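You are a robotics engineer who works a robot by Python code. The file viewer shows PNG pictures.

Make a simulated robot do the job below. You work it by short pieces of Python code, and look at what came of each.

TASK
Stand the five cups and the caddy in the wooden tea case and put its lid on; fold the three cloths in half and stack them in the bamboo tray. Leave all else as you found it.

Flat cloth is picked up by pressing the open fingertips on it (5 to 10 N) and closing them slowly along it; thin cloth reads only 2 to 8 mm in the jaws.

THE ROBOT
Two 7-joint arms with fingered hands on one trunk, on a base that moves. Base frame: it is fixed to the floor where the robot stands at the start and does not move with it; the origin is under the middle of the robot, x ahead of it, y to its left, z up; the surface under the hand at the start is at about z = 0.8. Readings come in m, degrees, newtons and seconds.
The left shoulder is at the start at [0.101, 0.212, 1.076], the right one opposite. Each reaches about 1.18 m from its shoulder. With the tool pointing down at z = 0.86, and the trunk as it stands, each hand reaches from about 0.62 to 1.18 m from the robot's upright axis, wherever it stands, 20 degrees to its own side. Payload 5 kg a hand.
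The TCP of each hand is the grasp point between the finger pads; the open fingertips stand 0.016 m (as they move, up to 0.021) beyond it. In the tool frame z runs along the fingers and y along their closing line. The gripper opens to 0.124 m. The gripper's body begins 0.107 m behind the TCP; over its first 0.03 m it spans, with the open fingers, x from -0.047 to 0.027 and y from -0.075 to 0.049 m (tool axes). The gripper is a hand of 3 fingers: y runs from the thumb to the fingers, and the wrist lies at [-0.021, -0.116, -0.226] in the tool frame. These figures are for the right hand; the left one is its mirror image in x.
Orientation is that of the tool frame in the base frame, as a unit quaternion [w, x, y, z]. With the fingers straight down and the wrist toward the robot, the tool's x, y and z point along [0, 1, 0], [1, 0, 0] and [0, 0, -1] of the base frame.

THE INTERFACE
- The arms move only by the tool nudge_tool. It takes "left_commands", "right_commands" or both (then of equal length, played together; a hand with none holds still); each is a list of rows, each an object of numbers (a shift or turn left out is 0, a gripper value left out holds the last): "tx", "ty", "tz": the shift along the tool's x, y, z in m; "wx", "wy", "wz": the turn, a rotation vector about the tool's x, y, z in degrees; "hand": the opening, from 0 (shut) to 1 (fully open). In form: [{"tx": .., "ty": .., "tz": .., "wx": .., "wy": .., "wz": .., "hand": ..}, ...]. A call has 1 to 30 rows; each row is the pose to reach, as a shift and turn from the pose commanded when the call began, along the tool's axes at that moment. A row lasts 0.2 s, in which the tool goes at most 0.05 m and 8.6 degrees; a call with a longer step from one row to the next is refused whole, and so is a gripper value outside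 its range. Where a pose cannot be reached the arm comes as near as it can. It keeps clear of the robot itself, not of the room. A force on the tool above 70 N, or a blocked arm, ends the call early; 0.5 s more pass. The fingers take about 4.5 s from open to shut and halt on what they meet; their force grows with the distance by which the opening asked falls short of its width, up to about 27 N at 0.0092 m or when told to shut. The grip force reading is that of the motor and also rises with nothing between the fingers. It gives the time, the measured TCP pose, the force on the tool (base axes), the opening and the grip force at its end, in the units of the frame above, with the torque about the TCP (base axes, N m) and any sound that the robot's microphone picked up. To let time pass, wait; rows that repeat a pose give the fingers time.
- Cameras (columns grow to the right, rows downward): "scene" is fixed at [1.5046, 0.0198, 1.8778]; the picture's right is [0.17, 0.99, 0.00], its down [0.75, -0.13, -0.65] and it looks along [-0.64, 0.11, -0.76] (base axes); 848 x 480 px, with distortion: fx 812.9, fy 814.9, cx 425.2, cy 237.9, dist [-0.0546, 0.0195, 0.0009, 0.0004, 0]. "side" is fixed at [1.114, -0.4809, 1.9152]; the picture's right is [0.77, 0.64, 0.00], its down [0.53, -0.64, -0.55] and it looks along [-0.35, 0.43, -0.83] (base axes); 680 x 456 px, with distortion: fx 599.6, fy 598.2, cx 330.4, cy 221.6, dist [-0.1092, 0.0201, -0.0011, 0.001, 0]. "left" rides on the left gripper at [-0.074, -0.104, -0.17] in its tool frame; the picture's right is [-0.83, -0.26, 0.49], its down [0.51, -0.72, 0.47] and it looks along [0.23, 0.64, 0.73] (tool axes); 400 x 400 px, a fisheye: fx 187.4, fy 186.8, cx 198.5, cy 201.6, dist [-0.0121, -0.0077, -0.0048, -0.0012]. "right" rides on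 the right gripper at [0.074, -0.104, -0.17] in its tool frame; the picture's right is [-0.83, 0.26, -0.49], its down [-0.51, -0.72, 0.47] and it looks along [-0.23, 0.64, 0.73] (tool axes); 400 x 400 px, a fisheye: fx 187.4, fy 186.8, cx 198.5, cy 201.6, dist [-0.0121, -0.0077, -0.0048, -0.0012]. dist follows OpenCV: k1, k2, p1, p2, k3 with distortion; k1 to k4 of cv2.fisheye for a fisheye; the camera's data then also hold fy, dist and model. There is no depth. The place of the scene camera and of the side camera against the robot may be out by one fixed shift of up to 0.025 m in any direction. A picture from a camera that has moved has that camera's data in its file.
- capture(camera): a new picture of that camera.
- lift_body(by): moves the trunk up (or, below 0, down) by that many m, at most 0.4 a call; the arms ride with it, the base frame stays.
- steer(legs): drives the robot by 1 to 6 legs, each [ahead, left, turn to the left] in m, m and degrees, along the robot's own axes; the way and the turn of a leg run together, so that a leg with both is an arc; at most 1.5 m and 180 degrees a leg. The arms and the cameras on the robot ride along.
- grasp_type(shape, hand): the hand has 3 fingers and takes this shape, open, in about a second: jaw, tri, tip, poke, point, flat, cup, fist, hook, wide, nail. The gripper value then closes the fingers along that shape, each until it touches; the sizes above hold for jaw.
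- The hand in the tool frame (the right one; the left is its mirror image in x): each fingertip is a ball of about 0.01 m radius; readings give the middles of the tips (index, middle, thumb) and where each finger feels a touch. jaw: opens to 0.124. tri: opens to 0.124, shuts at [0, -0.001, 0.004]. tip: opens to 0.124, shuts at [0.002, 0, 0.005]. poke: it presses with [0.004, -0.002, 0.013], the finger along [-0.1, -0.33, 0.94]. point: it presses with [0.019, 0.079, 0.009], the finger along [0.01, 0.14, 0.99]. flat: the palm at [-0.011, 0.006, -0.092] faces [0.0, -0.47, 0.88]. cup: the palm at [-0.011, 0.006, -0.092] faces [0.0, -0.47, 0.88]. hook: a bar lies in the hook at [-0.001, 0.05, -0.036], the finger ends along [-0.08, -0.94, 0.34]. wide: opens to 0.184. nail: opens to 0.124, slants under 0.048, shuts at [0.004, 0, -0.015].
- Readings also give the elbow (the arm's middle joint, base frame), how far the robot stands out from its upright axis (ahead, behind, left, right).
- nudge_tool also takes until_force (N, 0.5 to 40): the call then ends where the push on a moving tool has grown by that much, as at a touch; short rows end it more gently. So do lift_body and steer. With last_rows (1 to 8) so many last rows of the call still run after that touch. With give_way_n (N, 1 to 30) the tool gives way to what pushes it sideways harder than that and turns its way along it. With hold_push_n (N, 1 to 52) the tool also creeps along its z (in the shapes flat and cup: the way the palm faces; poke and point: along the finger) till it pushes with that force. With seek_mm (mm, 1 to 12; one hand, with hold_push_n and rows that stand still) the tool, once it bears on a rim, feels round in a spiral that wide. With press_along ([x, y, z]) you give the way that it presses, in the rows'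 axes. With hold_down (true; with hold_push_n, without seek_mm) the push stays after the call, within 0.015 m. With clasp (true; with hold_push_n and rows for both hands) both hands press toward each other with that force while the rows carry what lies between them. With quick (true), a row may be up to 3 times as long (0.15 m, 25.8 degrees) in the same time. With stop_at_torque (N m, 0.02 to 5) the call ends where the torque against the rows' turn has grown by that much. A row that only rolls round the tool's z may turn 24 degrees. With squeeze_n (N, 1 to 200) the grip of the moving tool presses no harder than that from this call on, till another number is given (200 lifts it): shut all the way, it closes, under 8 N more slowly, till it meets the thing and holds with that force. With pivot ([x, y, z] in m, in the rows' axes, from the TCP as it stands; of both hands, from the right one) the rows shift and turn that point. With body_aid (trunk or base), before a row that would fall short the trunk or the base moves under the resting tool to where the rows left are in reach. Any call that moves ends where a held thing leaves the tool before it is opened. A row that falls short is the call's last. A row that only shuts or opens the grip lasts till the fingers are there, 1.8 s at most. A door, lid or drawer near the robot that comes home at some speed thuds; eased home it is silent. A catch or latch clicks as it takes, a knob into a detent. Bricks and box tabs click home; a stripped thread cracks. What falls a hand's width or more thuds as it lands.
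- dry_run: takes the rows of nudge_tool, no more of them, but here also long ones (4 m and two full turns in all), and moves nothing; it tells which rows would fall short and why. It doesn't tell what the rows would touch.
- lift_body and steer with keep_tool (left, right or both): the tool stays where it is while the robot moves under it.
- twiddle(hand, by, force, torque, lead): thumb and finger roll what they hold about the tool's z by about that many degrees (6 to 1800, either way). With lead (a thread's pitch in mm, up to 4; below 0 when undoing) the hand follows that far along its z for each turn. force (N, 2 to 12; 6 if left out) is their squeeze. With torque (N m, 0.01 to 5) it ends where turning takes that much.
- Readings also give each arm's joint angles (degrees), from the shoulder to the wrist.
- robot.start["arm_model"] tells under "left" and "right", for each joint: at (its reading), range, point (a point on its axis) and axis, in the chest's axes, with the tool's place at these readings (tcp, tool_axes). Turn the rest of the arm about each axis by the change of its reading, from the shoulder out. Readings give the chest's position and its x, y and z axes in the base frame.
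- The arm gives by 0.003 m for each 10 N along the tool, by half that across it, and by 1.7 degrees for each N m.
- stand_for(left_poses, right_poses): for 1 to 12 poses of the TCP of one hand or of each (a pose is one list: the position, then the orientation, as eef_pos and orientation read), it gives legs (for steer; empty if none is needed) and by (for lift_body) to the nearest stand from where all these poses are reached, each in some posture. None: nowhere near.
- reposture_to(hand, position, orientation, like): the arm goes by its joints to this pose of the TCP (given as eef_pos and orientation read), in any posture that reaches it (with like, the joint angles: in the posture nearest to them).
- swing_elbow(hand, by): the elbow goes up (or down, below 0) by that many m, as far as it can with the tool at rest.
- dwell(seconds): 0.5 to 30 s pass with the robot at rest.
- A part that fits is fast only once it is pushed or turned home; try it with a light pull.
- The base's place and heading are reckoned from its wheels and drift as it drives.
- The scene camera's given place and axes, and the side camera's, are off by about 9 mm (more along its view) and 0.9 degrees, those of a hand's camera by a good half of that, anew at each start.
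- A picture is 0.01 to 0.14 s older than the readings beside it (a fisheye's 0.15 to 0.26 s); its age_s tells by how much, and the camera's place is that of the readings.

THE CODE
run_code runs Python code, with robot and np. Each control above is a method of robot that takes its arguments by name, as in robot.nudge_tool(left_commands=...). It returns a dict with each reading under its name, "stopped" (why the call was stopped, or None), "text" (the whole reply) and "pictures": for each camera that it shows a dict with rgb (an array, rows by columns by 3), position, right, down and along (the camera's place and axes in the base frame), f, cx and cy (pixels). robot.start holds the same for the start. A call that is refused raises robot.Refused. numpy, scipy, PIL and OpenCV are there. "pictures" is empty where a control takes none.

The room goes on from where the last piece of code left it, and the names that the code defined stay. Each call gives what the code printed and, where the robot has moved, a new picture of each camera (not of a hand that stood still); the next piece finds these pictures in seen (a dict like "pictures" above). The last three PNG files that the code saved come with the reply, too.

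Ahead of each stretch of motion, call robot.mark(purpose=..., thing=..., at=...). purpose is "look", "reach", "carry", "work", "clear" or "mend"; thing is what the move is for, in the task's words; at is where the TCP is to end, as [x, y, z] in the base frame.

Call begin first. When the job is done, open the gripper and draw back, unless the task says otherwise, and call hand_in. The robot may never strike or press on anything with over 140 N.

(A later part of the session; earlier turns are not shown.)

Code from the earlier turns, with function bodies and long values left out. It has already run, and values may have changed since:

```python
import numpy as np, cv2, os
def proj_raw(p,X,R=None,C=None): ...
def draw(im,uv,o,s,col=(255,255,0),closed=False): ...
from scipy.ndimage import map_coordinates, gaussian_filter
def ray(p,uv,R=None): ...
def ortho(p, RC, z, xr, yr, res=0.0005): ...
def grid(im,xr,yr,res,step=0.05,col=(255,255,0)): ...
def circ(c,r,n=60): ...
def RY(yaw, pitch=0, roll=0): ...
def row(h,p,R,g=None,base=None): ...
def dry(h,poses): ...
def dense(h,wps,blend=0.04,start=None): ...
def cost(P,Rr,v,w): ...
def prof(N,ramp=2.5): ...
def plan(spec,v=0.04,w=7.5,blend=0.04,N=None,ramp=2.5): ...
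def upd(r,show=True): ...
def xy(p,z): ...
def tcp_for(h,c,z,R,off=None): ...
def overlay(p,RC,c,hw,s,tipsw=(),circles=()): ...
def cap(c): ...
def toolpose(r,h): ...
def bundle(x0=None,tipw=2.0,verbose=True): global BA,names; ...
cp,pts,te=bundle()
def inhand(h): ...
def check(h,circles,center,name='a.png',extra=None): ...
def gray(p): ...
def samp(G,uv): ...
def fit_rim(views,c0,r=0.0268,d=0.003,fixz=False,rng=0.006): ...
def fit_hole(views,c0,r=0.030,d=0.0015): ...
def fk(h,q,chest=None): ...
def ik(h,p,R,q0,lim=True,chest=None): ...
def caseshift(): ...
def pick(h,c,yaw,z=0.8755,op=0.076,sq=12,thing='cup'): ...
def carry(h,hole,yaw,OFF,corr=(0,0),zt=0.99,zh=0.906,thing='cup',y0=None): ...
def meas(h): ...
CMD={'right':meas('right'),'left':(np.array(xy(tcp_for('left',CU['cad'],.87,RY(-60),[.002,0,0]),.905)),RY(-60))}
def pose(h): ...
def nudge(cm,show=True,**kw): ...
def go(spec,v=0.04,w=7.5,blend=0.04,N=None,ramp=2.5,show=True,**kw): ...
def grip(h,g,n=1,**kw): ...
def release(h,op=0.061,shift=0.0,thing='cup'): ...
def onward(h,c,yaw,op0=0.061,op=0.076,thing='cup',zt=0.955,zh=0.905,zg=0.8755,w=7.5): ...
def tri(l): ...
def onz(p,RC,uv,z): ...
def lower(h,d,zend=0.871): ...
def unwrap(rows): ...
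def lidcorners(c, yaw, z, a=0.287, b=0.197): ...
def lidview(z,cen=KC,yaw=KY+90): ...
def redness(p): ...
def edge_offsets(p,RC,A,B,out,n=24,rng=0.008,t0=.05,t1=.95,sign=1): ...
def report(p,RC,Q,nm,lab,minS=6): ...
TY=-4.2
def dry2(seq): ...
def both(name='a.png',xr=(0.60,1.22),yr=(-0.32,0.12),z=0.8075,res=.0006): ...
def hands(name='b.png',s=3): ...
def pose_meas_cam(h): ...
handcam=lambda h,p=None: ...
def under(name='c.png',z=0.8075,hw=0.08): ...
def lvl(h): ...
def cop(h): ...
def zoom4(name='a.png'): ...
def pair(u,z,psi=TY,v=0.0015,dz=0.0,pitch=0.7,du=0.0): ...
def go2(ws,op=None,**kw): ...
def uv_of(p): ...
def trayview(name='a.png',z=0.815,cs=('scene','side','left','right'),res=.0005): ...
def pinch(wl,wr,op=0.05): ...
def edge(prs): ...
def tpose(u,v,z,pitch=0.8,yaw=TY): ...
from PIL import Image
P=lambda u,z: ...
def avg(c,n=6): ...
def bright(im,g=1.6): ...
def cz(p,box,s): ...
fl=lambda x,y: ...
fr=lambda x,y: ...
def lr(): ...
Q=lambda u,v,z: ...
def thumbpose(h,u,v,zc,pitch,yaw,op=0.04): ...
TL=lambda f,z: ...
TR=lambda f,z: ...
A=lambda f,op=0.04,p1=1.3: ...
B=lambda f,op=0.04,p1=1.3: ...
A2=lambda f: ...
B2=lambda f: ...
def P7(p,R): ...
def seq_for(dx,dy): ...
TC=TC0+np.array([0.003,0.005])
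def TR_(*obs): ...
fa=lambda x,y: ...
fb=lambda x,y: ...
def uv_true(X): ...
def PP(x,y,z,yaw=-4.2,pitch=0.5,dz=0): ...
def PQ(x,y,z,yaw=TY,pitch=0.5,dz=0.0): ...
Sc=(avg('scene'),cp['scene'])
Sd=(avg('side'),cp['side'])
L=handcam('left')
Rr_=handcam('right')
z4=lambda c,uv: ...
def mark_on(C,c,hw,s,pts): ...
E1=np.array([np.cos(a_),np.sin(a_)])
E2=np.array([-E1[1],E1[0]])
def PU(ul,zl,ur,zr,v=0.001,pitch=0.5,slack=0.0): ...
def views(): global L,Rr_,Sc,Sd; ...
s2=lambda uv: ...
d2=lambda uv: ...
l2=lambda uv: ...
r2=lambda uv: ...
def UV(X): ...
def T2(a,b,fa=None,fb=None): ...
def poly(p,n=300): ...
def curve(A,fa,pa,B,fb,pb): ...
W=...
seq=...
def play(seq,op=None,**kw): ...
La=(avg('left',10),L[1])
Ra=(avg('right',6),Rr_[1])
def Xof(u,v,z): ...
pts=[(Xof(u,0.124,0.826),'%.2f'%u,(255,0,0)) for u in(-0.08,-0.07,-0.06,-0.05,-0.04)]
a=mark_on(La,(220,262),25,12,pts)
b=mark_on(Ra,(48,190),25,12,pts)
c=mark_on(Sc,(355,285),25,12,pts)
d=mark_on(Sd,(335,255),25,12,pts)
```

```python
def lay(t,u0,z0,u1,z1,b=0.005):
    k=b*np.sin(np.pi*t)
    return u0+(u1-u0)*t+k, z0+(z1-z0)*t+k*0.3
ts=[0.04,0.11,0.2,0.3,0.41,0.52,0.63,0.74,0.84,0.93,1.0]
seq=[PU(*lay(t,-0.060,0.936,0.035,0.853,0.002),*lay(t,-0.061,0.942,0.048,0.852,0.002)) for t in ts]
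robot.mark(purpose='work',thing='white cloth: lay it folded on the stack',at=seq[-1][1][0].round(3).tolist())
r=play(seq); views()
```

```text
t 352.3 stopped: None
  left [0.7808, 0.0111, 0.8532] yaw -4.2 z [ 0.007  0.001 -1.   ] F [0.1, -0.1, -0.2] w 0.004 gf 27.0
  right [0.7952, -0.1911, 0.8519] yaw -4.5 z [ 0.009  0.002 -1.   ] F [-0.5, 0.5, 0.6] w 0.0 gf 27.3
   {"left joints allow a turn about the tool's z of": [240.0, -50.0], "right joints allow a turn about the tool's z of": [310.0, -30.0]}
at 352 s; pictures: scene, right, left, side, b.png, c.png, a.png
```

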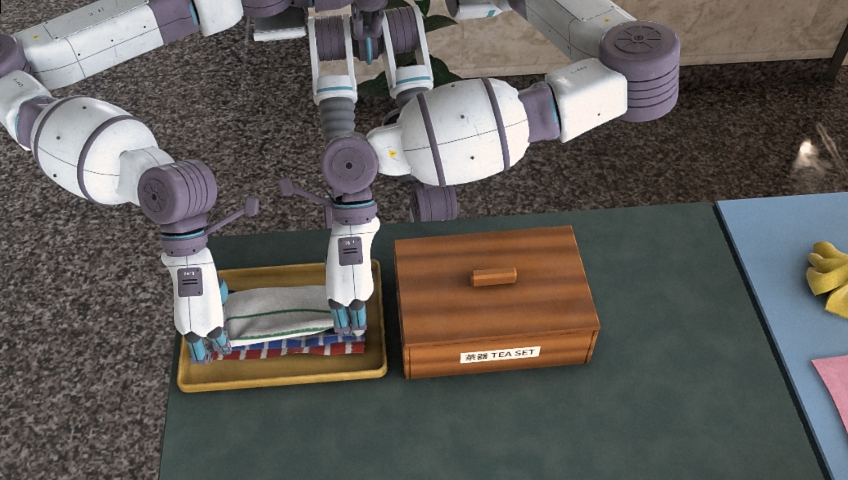

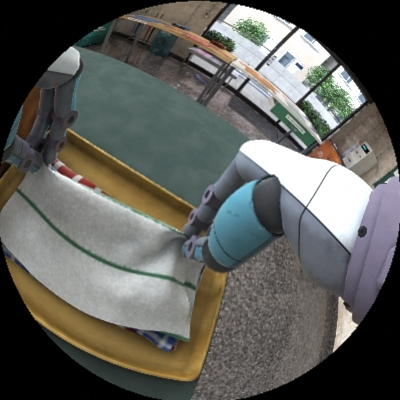

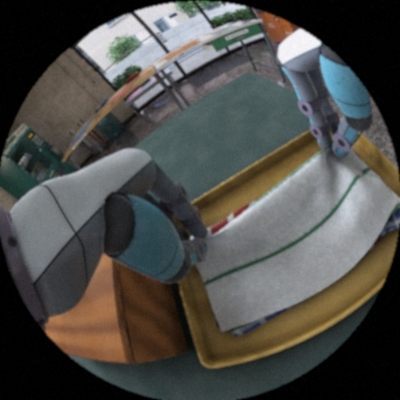

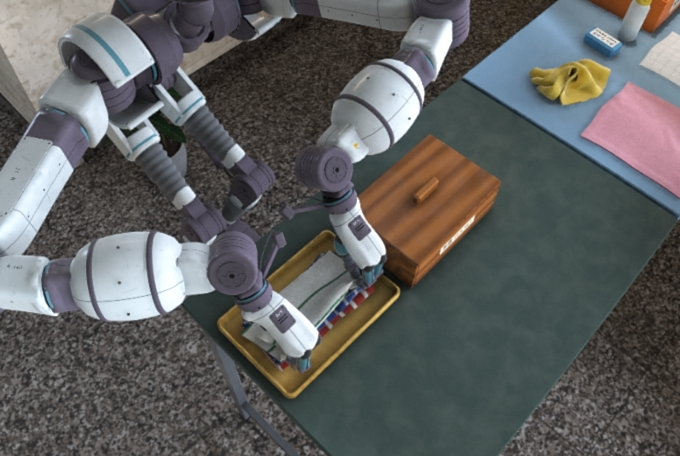

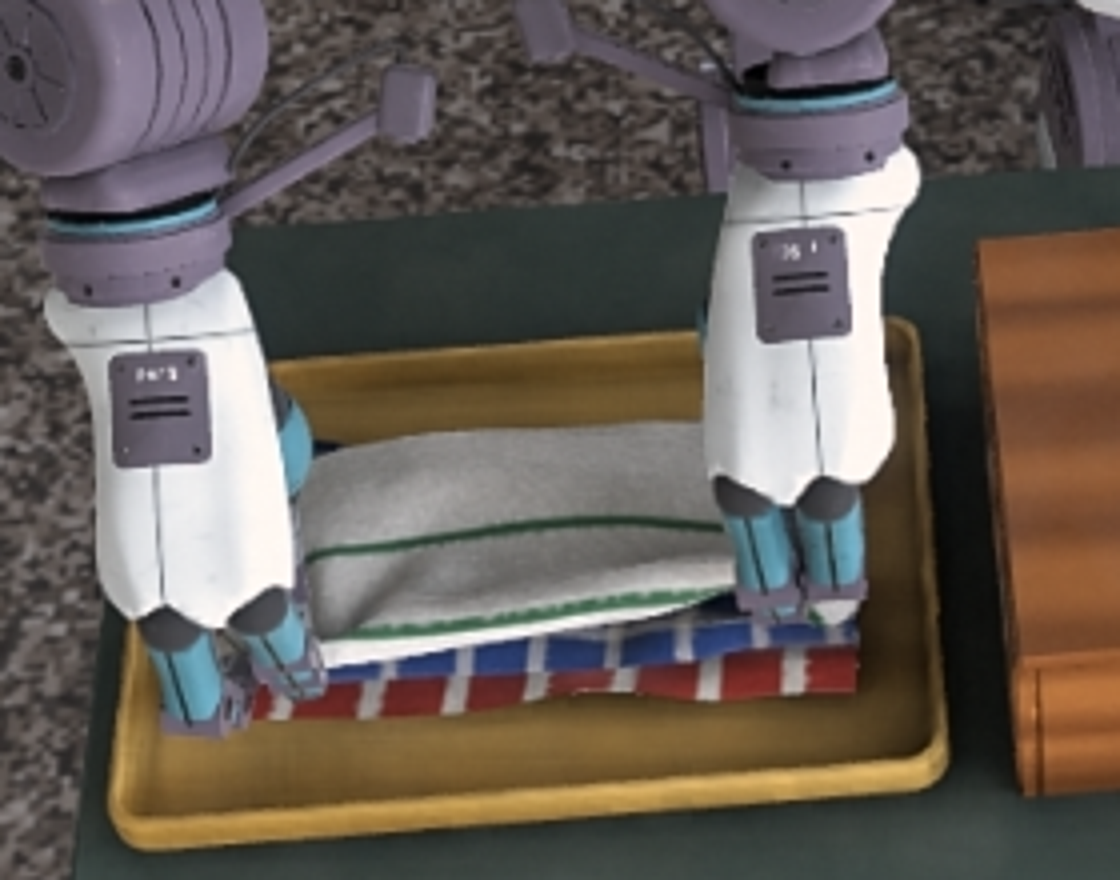

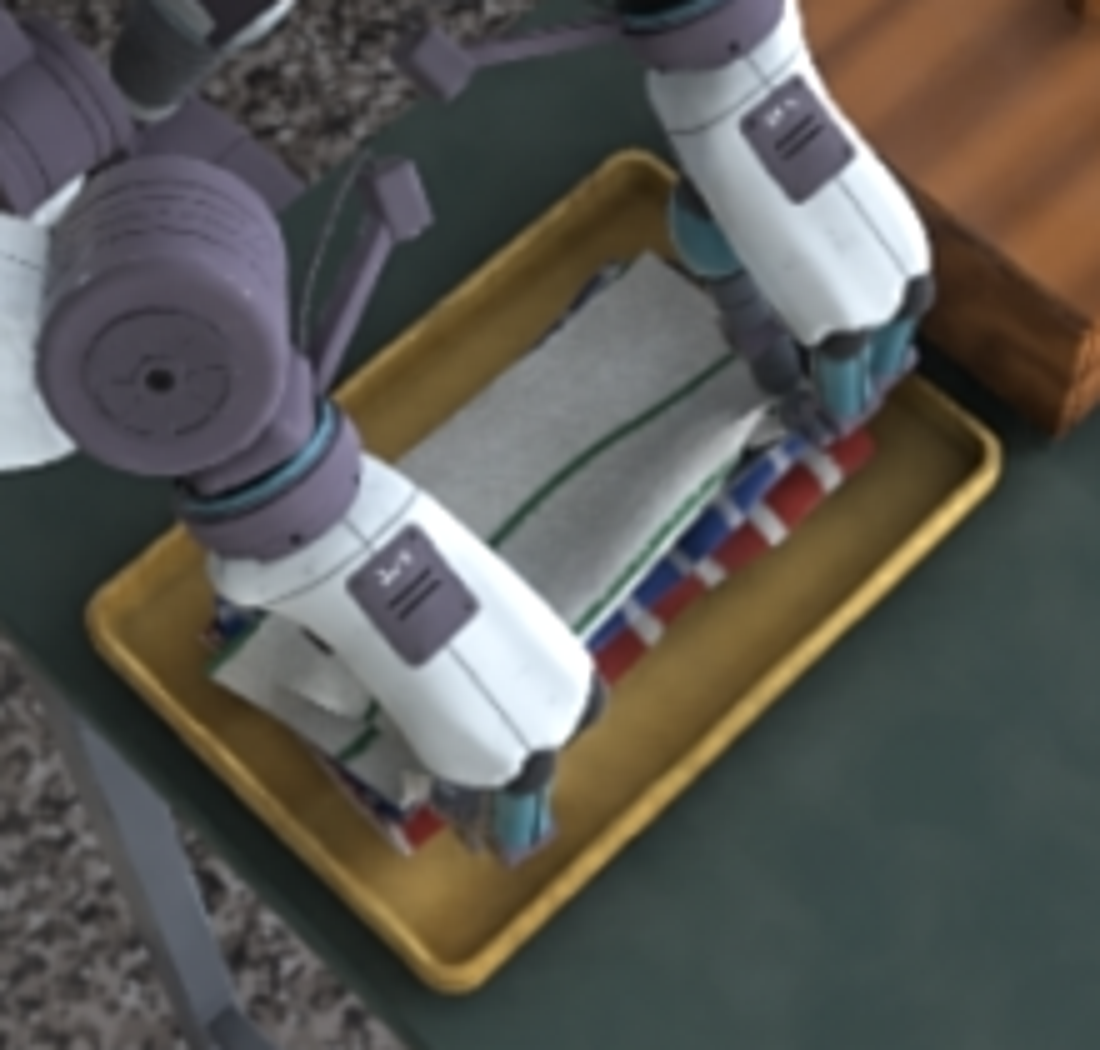

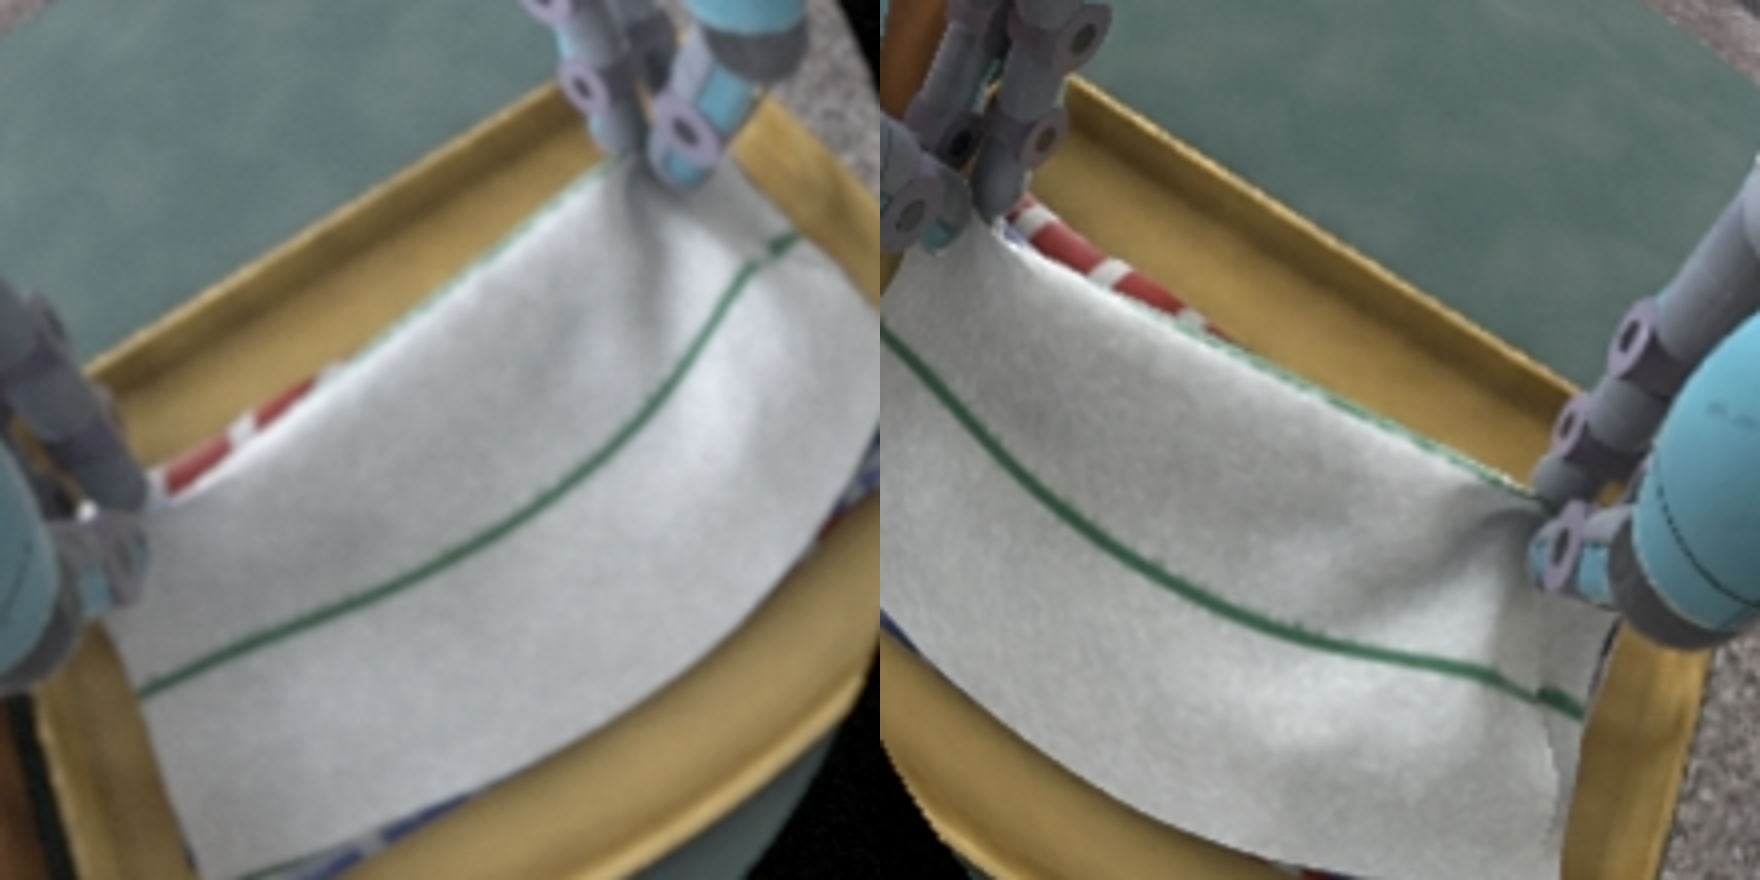

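```python
trayview('a.png',0.828)
La=(avg('left',10),L[1]); Ra=(avg('right',6),Rr_[1])
a=mark_on(La,(235,320),40,7,[]); b=mark_on(Ra,(175,315),40,7,[]); c=mark_on(Sc,(345,325),40,7,[]); d=mark_on(Sd,(265,340),40,7,[])
Image.fromarray(np.vstack([np.hstack([a,b]),np.hstack([c,d])])).save('b.png')
```

```text
at 352 s; pictures: a.png, b.png
```

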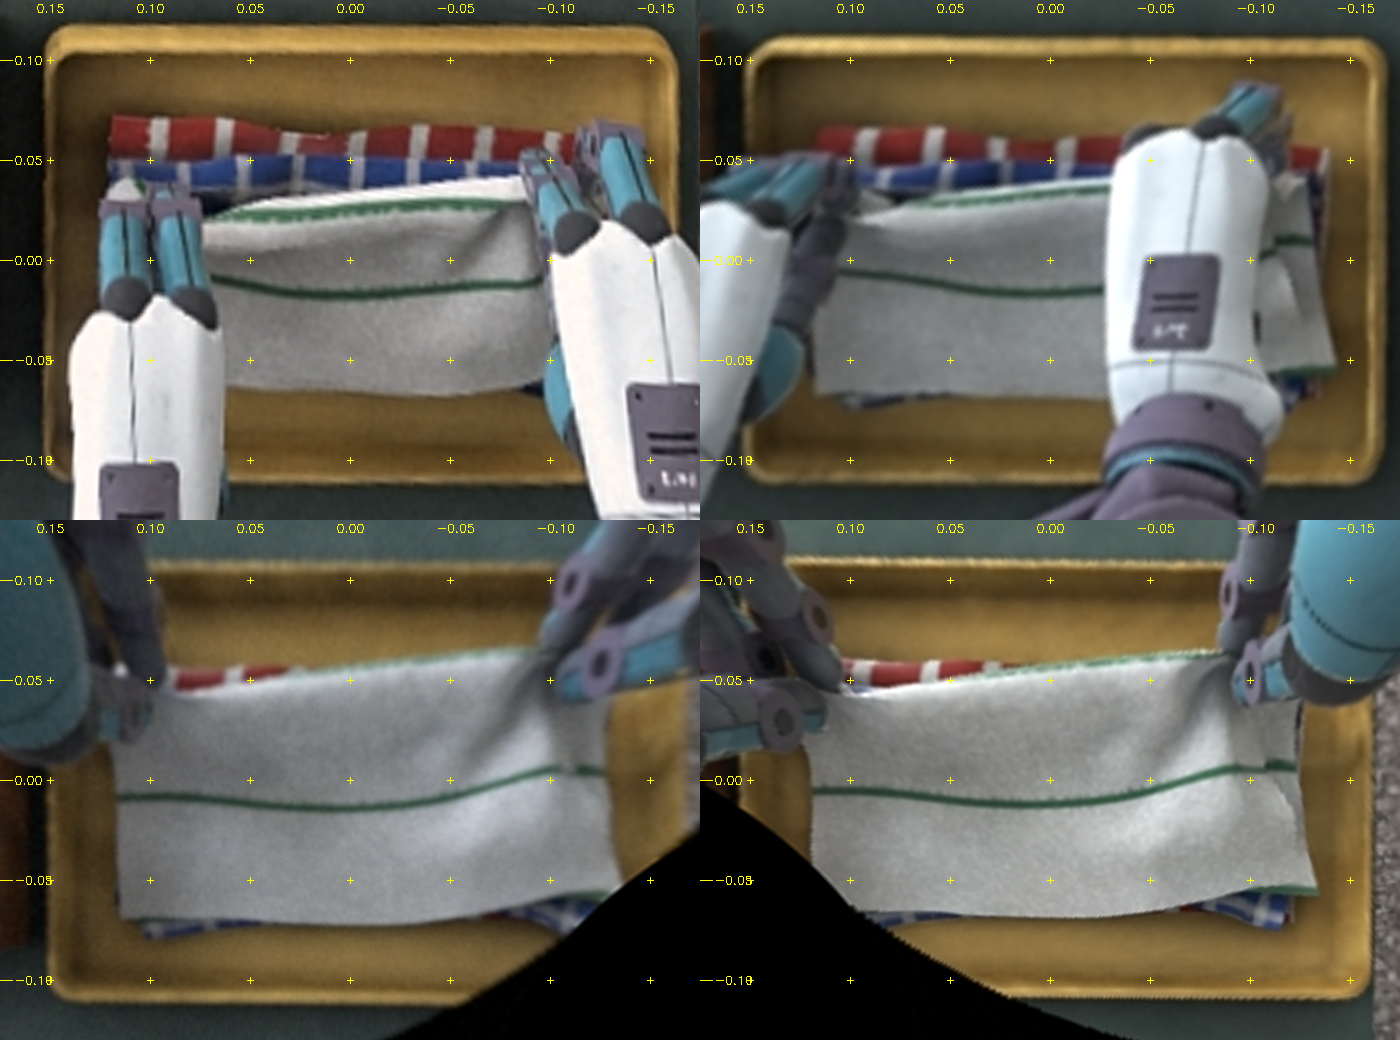

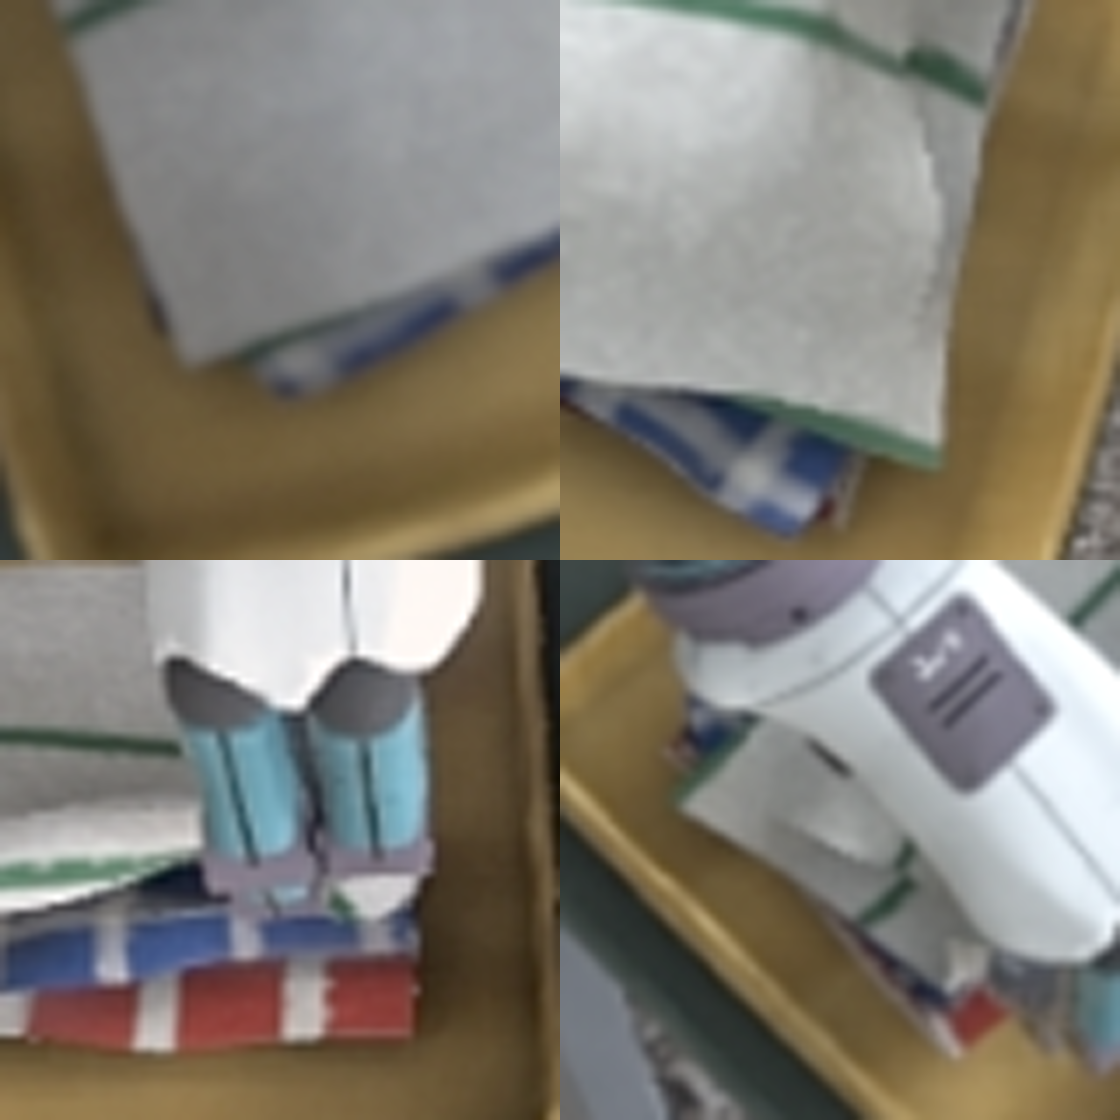

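```python
robot.mark(purpose='clear',thing='white cloth',at=[0.815,-0.192,0.93])
rows=[dict(ty=0.0025*i,hand=0.005*i/0.124+ (0.004/0.124)) for i in range(1,7)]
rows+=[dict(ty=0.017,tz=-0.003),dict(ty=0.020,tz=-0.009),dict(ty=0.023,tz=-0.018),dict(ty=0.024,tz=-0.032),dict(ty=0.024,tz=-0.05),dict(ty=0.024,tz=-0.066),dict(ty=0.024,tz=-0.075)]
for rw in rows[6:]: rw['hand']=0.04/0.124
r=nudge({'left_commands':rows,'right_commands':rows})
views(); trayview('t.png',0.828)
```

```text
t 355.4 stopped: None
  left [0.8045, 0.0098, 0.9285] yaw -4.2 z [ 0.006 -0.    -1.   ] F [-0.2, 0.0, 0.0] w 0.037 gf 0.1
  right [0.8176, -0.1921, 0.9271] yaw -4.5 z [ 0.01   0.001 -1.   ] F [-0.3, 0.5, 0.6] w 0.0403 gf 0.1
   {"left joints allow a turn about the tool's z of": [230.0, -50.0], "right joints allow a turn about the tool's z of": [310.0, -30.0]}
at 355 s; pictures: scene, right, left, side, c.png, a.png, t.png
```

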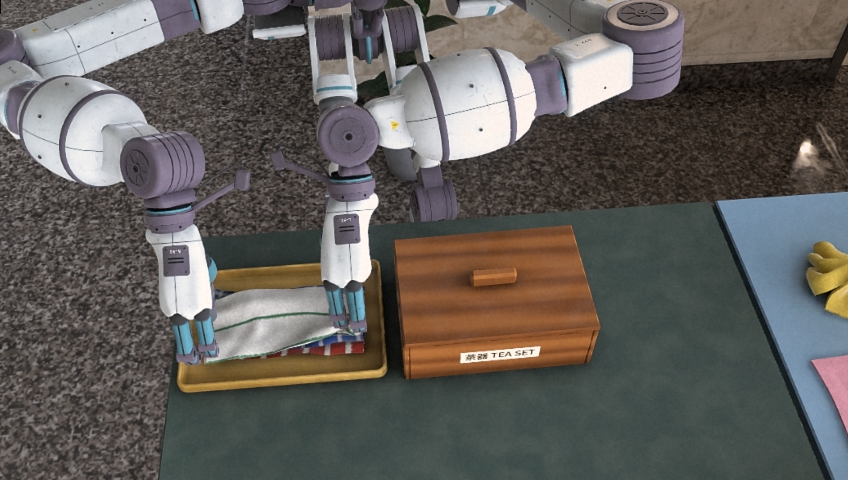

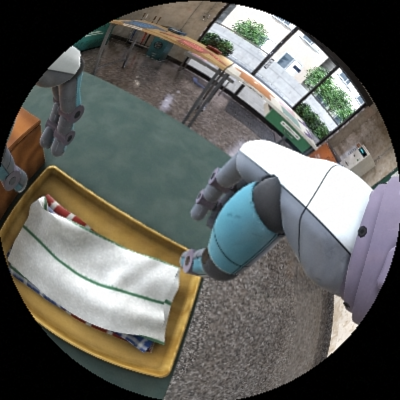

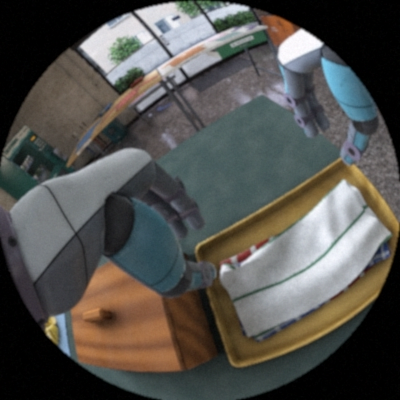

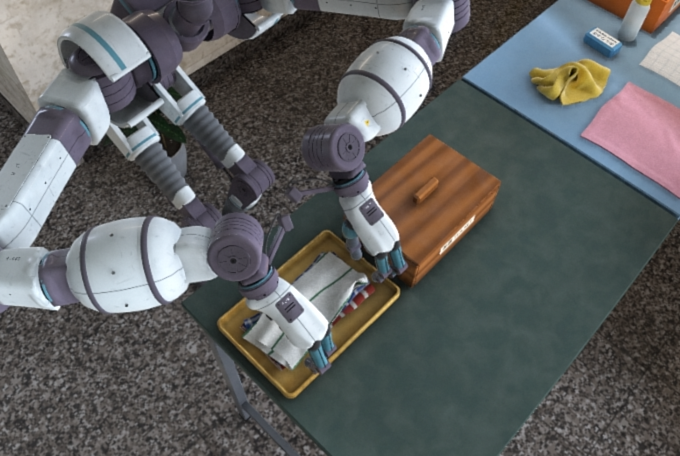

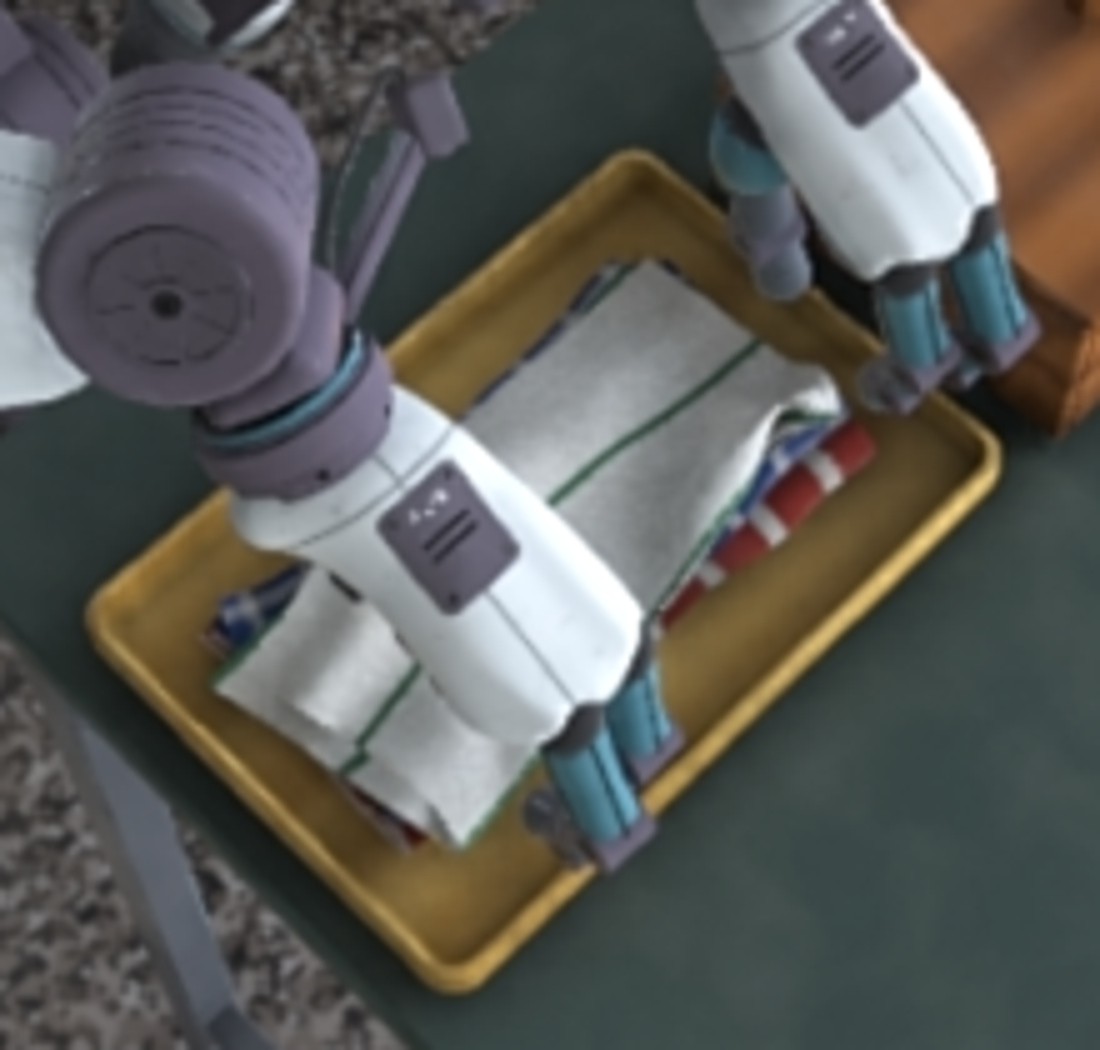

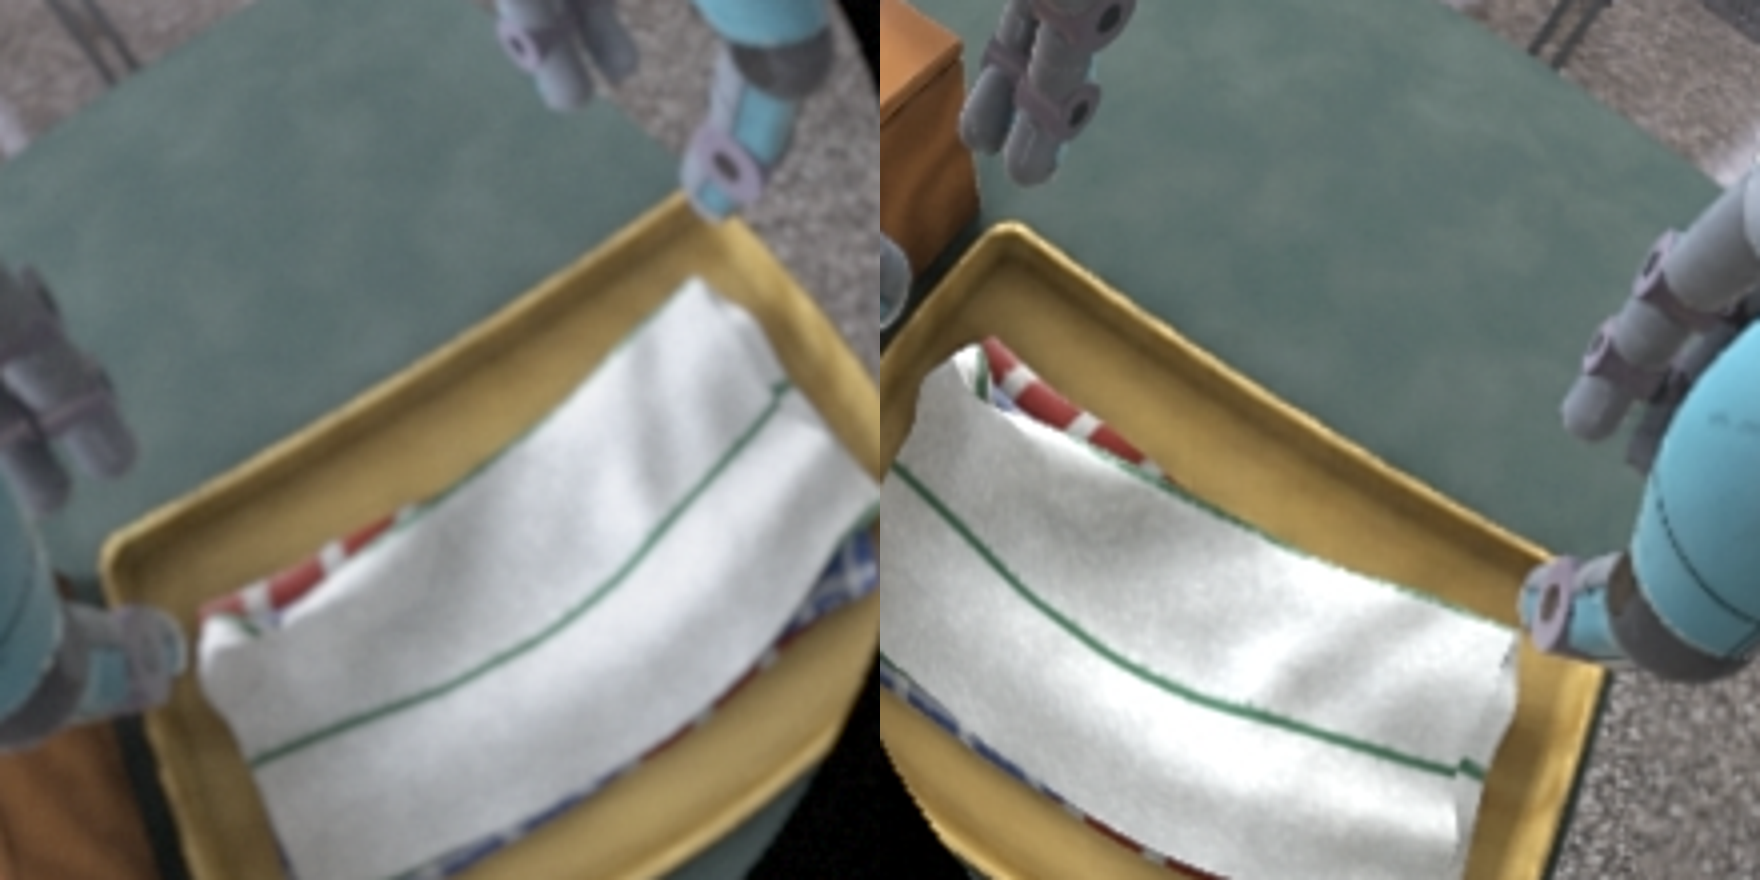

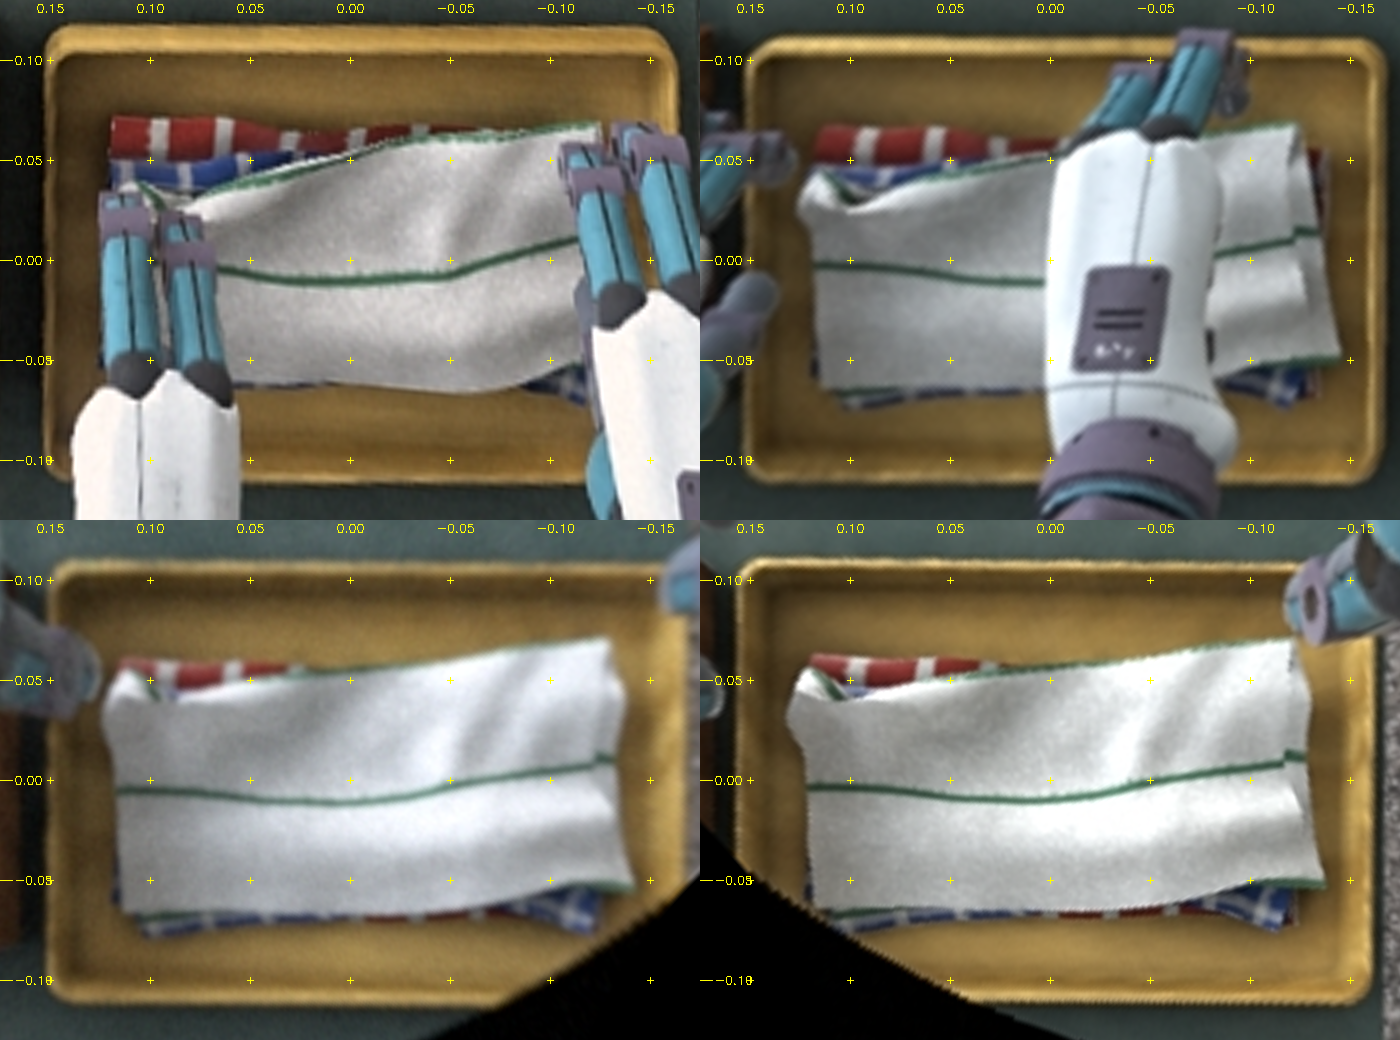

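```python
La=(avg('left',10),L[1]); Ra=(avg('right',6),Rr_[1]); Sd=(avg('side',10),cp['side']); Sc=(avg('scene',6),cp['scene'])
a=mark_on(La,(232,270),20,15,[]); b=mark_on(Ra,(42,206),20,15,[]); c=mark_on(Sc,(352,332),20,15,[]); d=mark_on(Sd,(358,282),20,15,[])
Image.fromarray(np.vstack([np.hstack([a,b]),np.hstack([c,d])])).save('b.png')
a=mark_on(La,(365,205),35,8,[]); b=mark_on(Ra,(165,300),35,8,[]); c=mark_on(Sc,(230,325),35,8,[]); d=mark_on(Sd,(272,342),35,8,[])
Image.fromarray(np.vstack([np.hstack([a,b]),np.hstack([c,d])])).save('c.png')
```

```text
at 355 s; pictures: b.png, c.png
```

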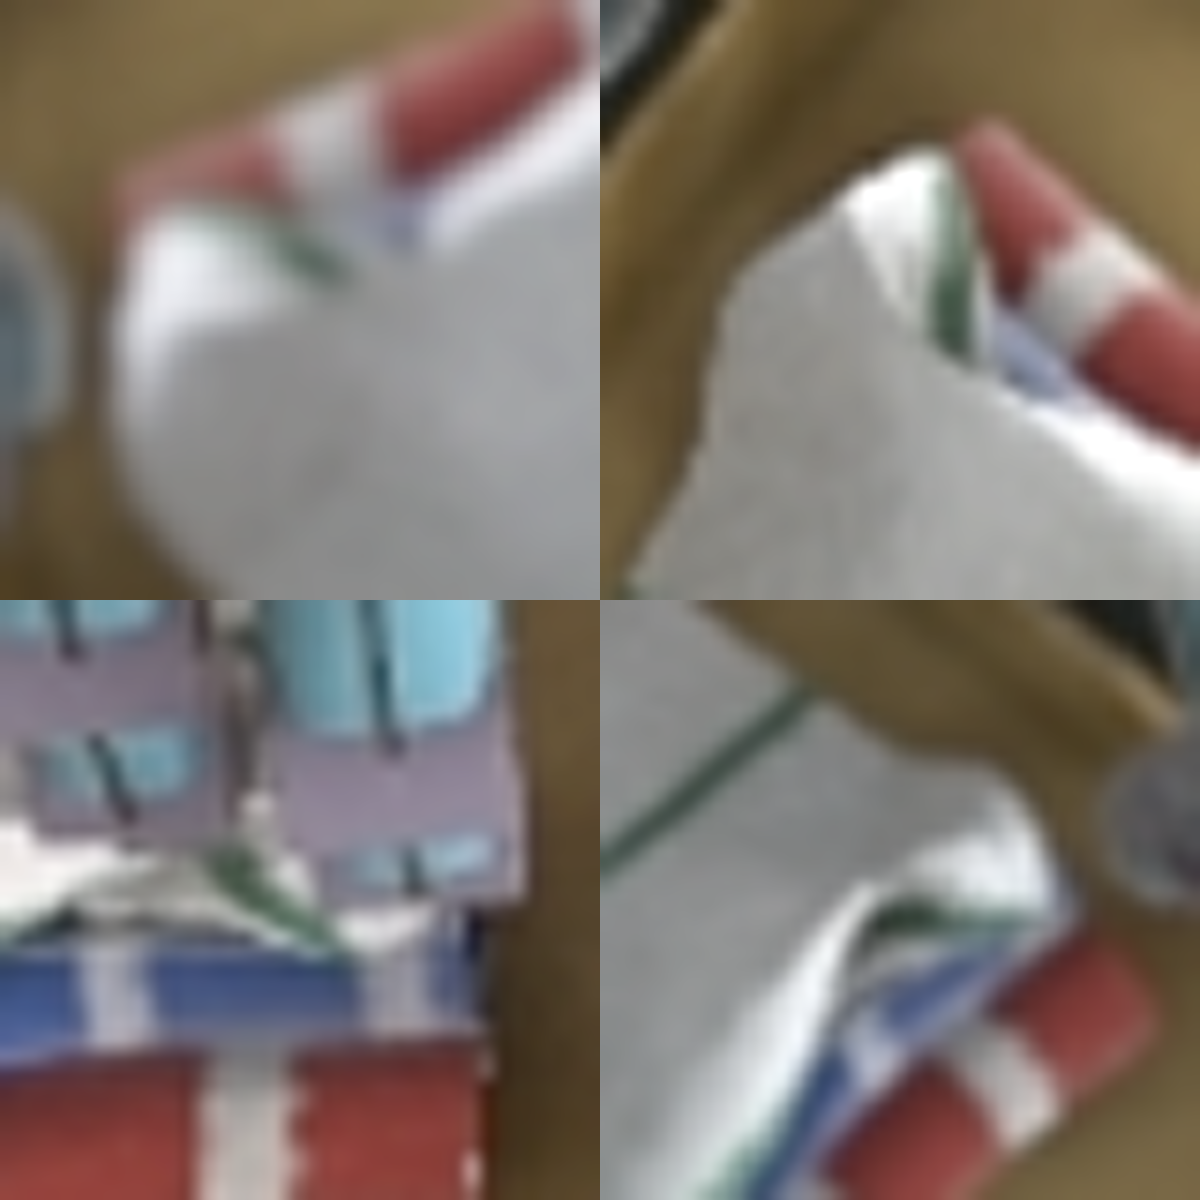

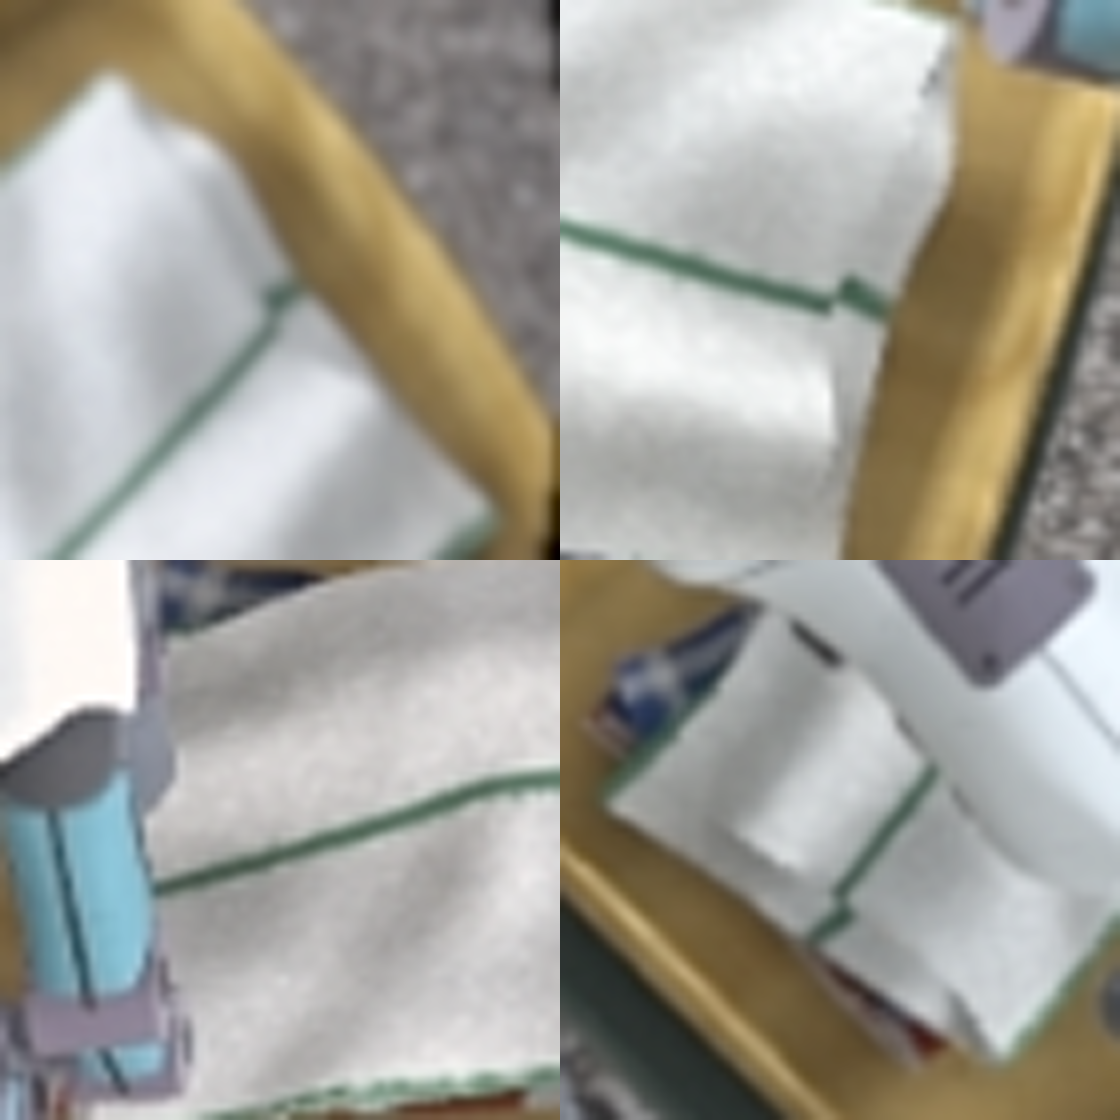

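```python
def z_(c,hw,s,uv,W=600): return (c[0]-hw+(uv[0]%W+.5)/s-.5,c[1]-hw+(uv[1]%W+.5)/s-.5)
print('loop top',T2((*Sd,z_((358,282),20,15,(990,765)))),) if False else None
print('loop top',T2((*Sd,z_((358,282),20,15,(990,765))),(*Ra,z_((42,206),20,15,(738,272)))))
print('loop end',T2((*Sd,z_((358,282),20,15,(1055,905))),(*Ra,z_((42,206),20,15,(925,148)))))
print('stripe L',T2((*Sd,z_((358,282),20,15,(812,692))),(*Ra,z_((42,206),20,15,(622,590)))))
# stripe along top: scene vs right cam
im=Sc[0]['rgb'].astype(float); 
def green(p): 
    im=p['rgb'].astype(float); return gaussian_filter(im[...,1]-0.5*(im[...,0]+im[...,2])-0.25*im.mean(2),0.7)
G={k:green(C[0]) for k,C in(('sc',Sc),('r',Ra),('l',La))}
for name,(u0,u1) in(('quarter stripe',(-0.025,0.022)),):
  for v in np.arange(-0.09,0.08,0.02):
    best=None
    for u in np.arange(u0,u1,0.001):
        for z in np.arange(0.82,0.865,0.001):
            X=Xof(u,v,z); s=0
            for k,C in(('sc',Sc),('r',Ra),('l',La)):
                q=proj_raw(C[0],X,*C[1])[0]; s+=map_coordinates(G[k],[[q[1]],[q[0]]],order=1)[0]
            if best is None or s>best[0]: best=(s,u,z)
    print(round(v,2),np.round(best,3))
```

```text
loop top (array([0.0285, 0.1211, 0.8448]), [array([ 0.3, -0.6]), array([0.7, 0.4])])
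loop end (array([0.0502, 0.1104, 0.8472]), [array([ 0.4, -0.7]), array([0.8, 0.6])])
stripe L (array([-0.0023,  0.1195,  0.8293]), [array([ 0.3, -0.6]), array([0.8, 0.5])])
-0.09 [-3.0705e+01  5.0000e-03  8.2800e-01]
-0.07 [-4.10e+01  2.00e-03  8.31e-01]
-0.05 [-3.6787e+01 -2.0000e-03  8.3400e-01]
-0.03 [-4.5134e+01 -7.0000e-03  8.3000e-01]
-0.01 [-4.1157e+01 -9.0000e-03  8.2900e-01]
0.01 [-3.9503e+01 -1.1000e-02  8.2700e-01]
0.03 [-3.7084e+01 -1.0000e-02  8.2800e-01]
0.05 [-3.2857e+01 -9.0000e-03  8.2600e-01]
0.07 [-3.6786e+01 -7.0000e-03  8.3300e-01]
at 355 s; pictures: none, as the robot has not moved
```

```python
for h in('left','right'): CMD[h]=meas(h)
R=RY(TY,0.5)
robot.mark(purpose='clear',thing='bamboo tray and tea case',at=[0.72,-0.26,1.09])
r=go({'left':([(np.array([0.795,0.012,1.0]),R),(np.array([0.72,0.07,1.09]),R)],0.124),'right':([(np.array([0.805,-0.2,1.0]),R),(np.array([0.72,-0.26,1.09]),R)],0.124)},v=0.018,blend=0.05,N=17)
trayview('t.png',0.828)
Sc=(avg('scene'),cp['scene']); Sd=(avg('side'),cp['side'])
Image.fromarray(Sc[0]['rgb'][200:420,150:630]).resize((1680,770),Image.BICUBIC).save('b.png')
Image.fromarray(Sd[0]['rgb'][110:420,200:520]).resize((1280,1240),Image.BICUBIC).save('c.png')
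```

```text
t 359.2 stopped: None
  left [0.7191, 0.0703, 1.0898] yaw -4.3 z [ 0.01  -0.002 -1.   ] F [0.0, -0.1, -0.1] w 0.1185 gf 0.1
  right [0.7208, -0.2602, 1.0902] yaw -4.0 z [ 0.011 -0.    -1.   ] F [-0.3, 0.5, 0.5] w 0.1198 gf 0.0
   {"left joints allow a turn about the tool's z of": [230.0, -110.0], "right joints allow a turn about the tool's z of": [70.0, -30.0]}
at 359 s; pictures: scene, right, left, side, t.png, b.png, c.png
```

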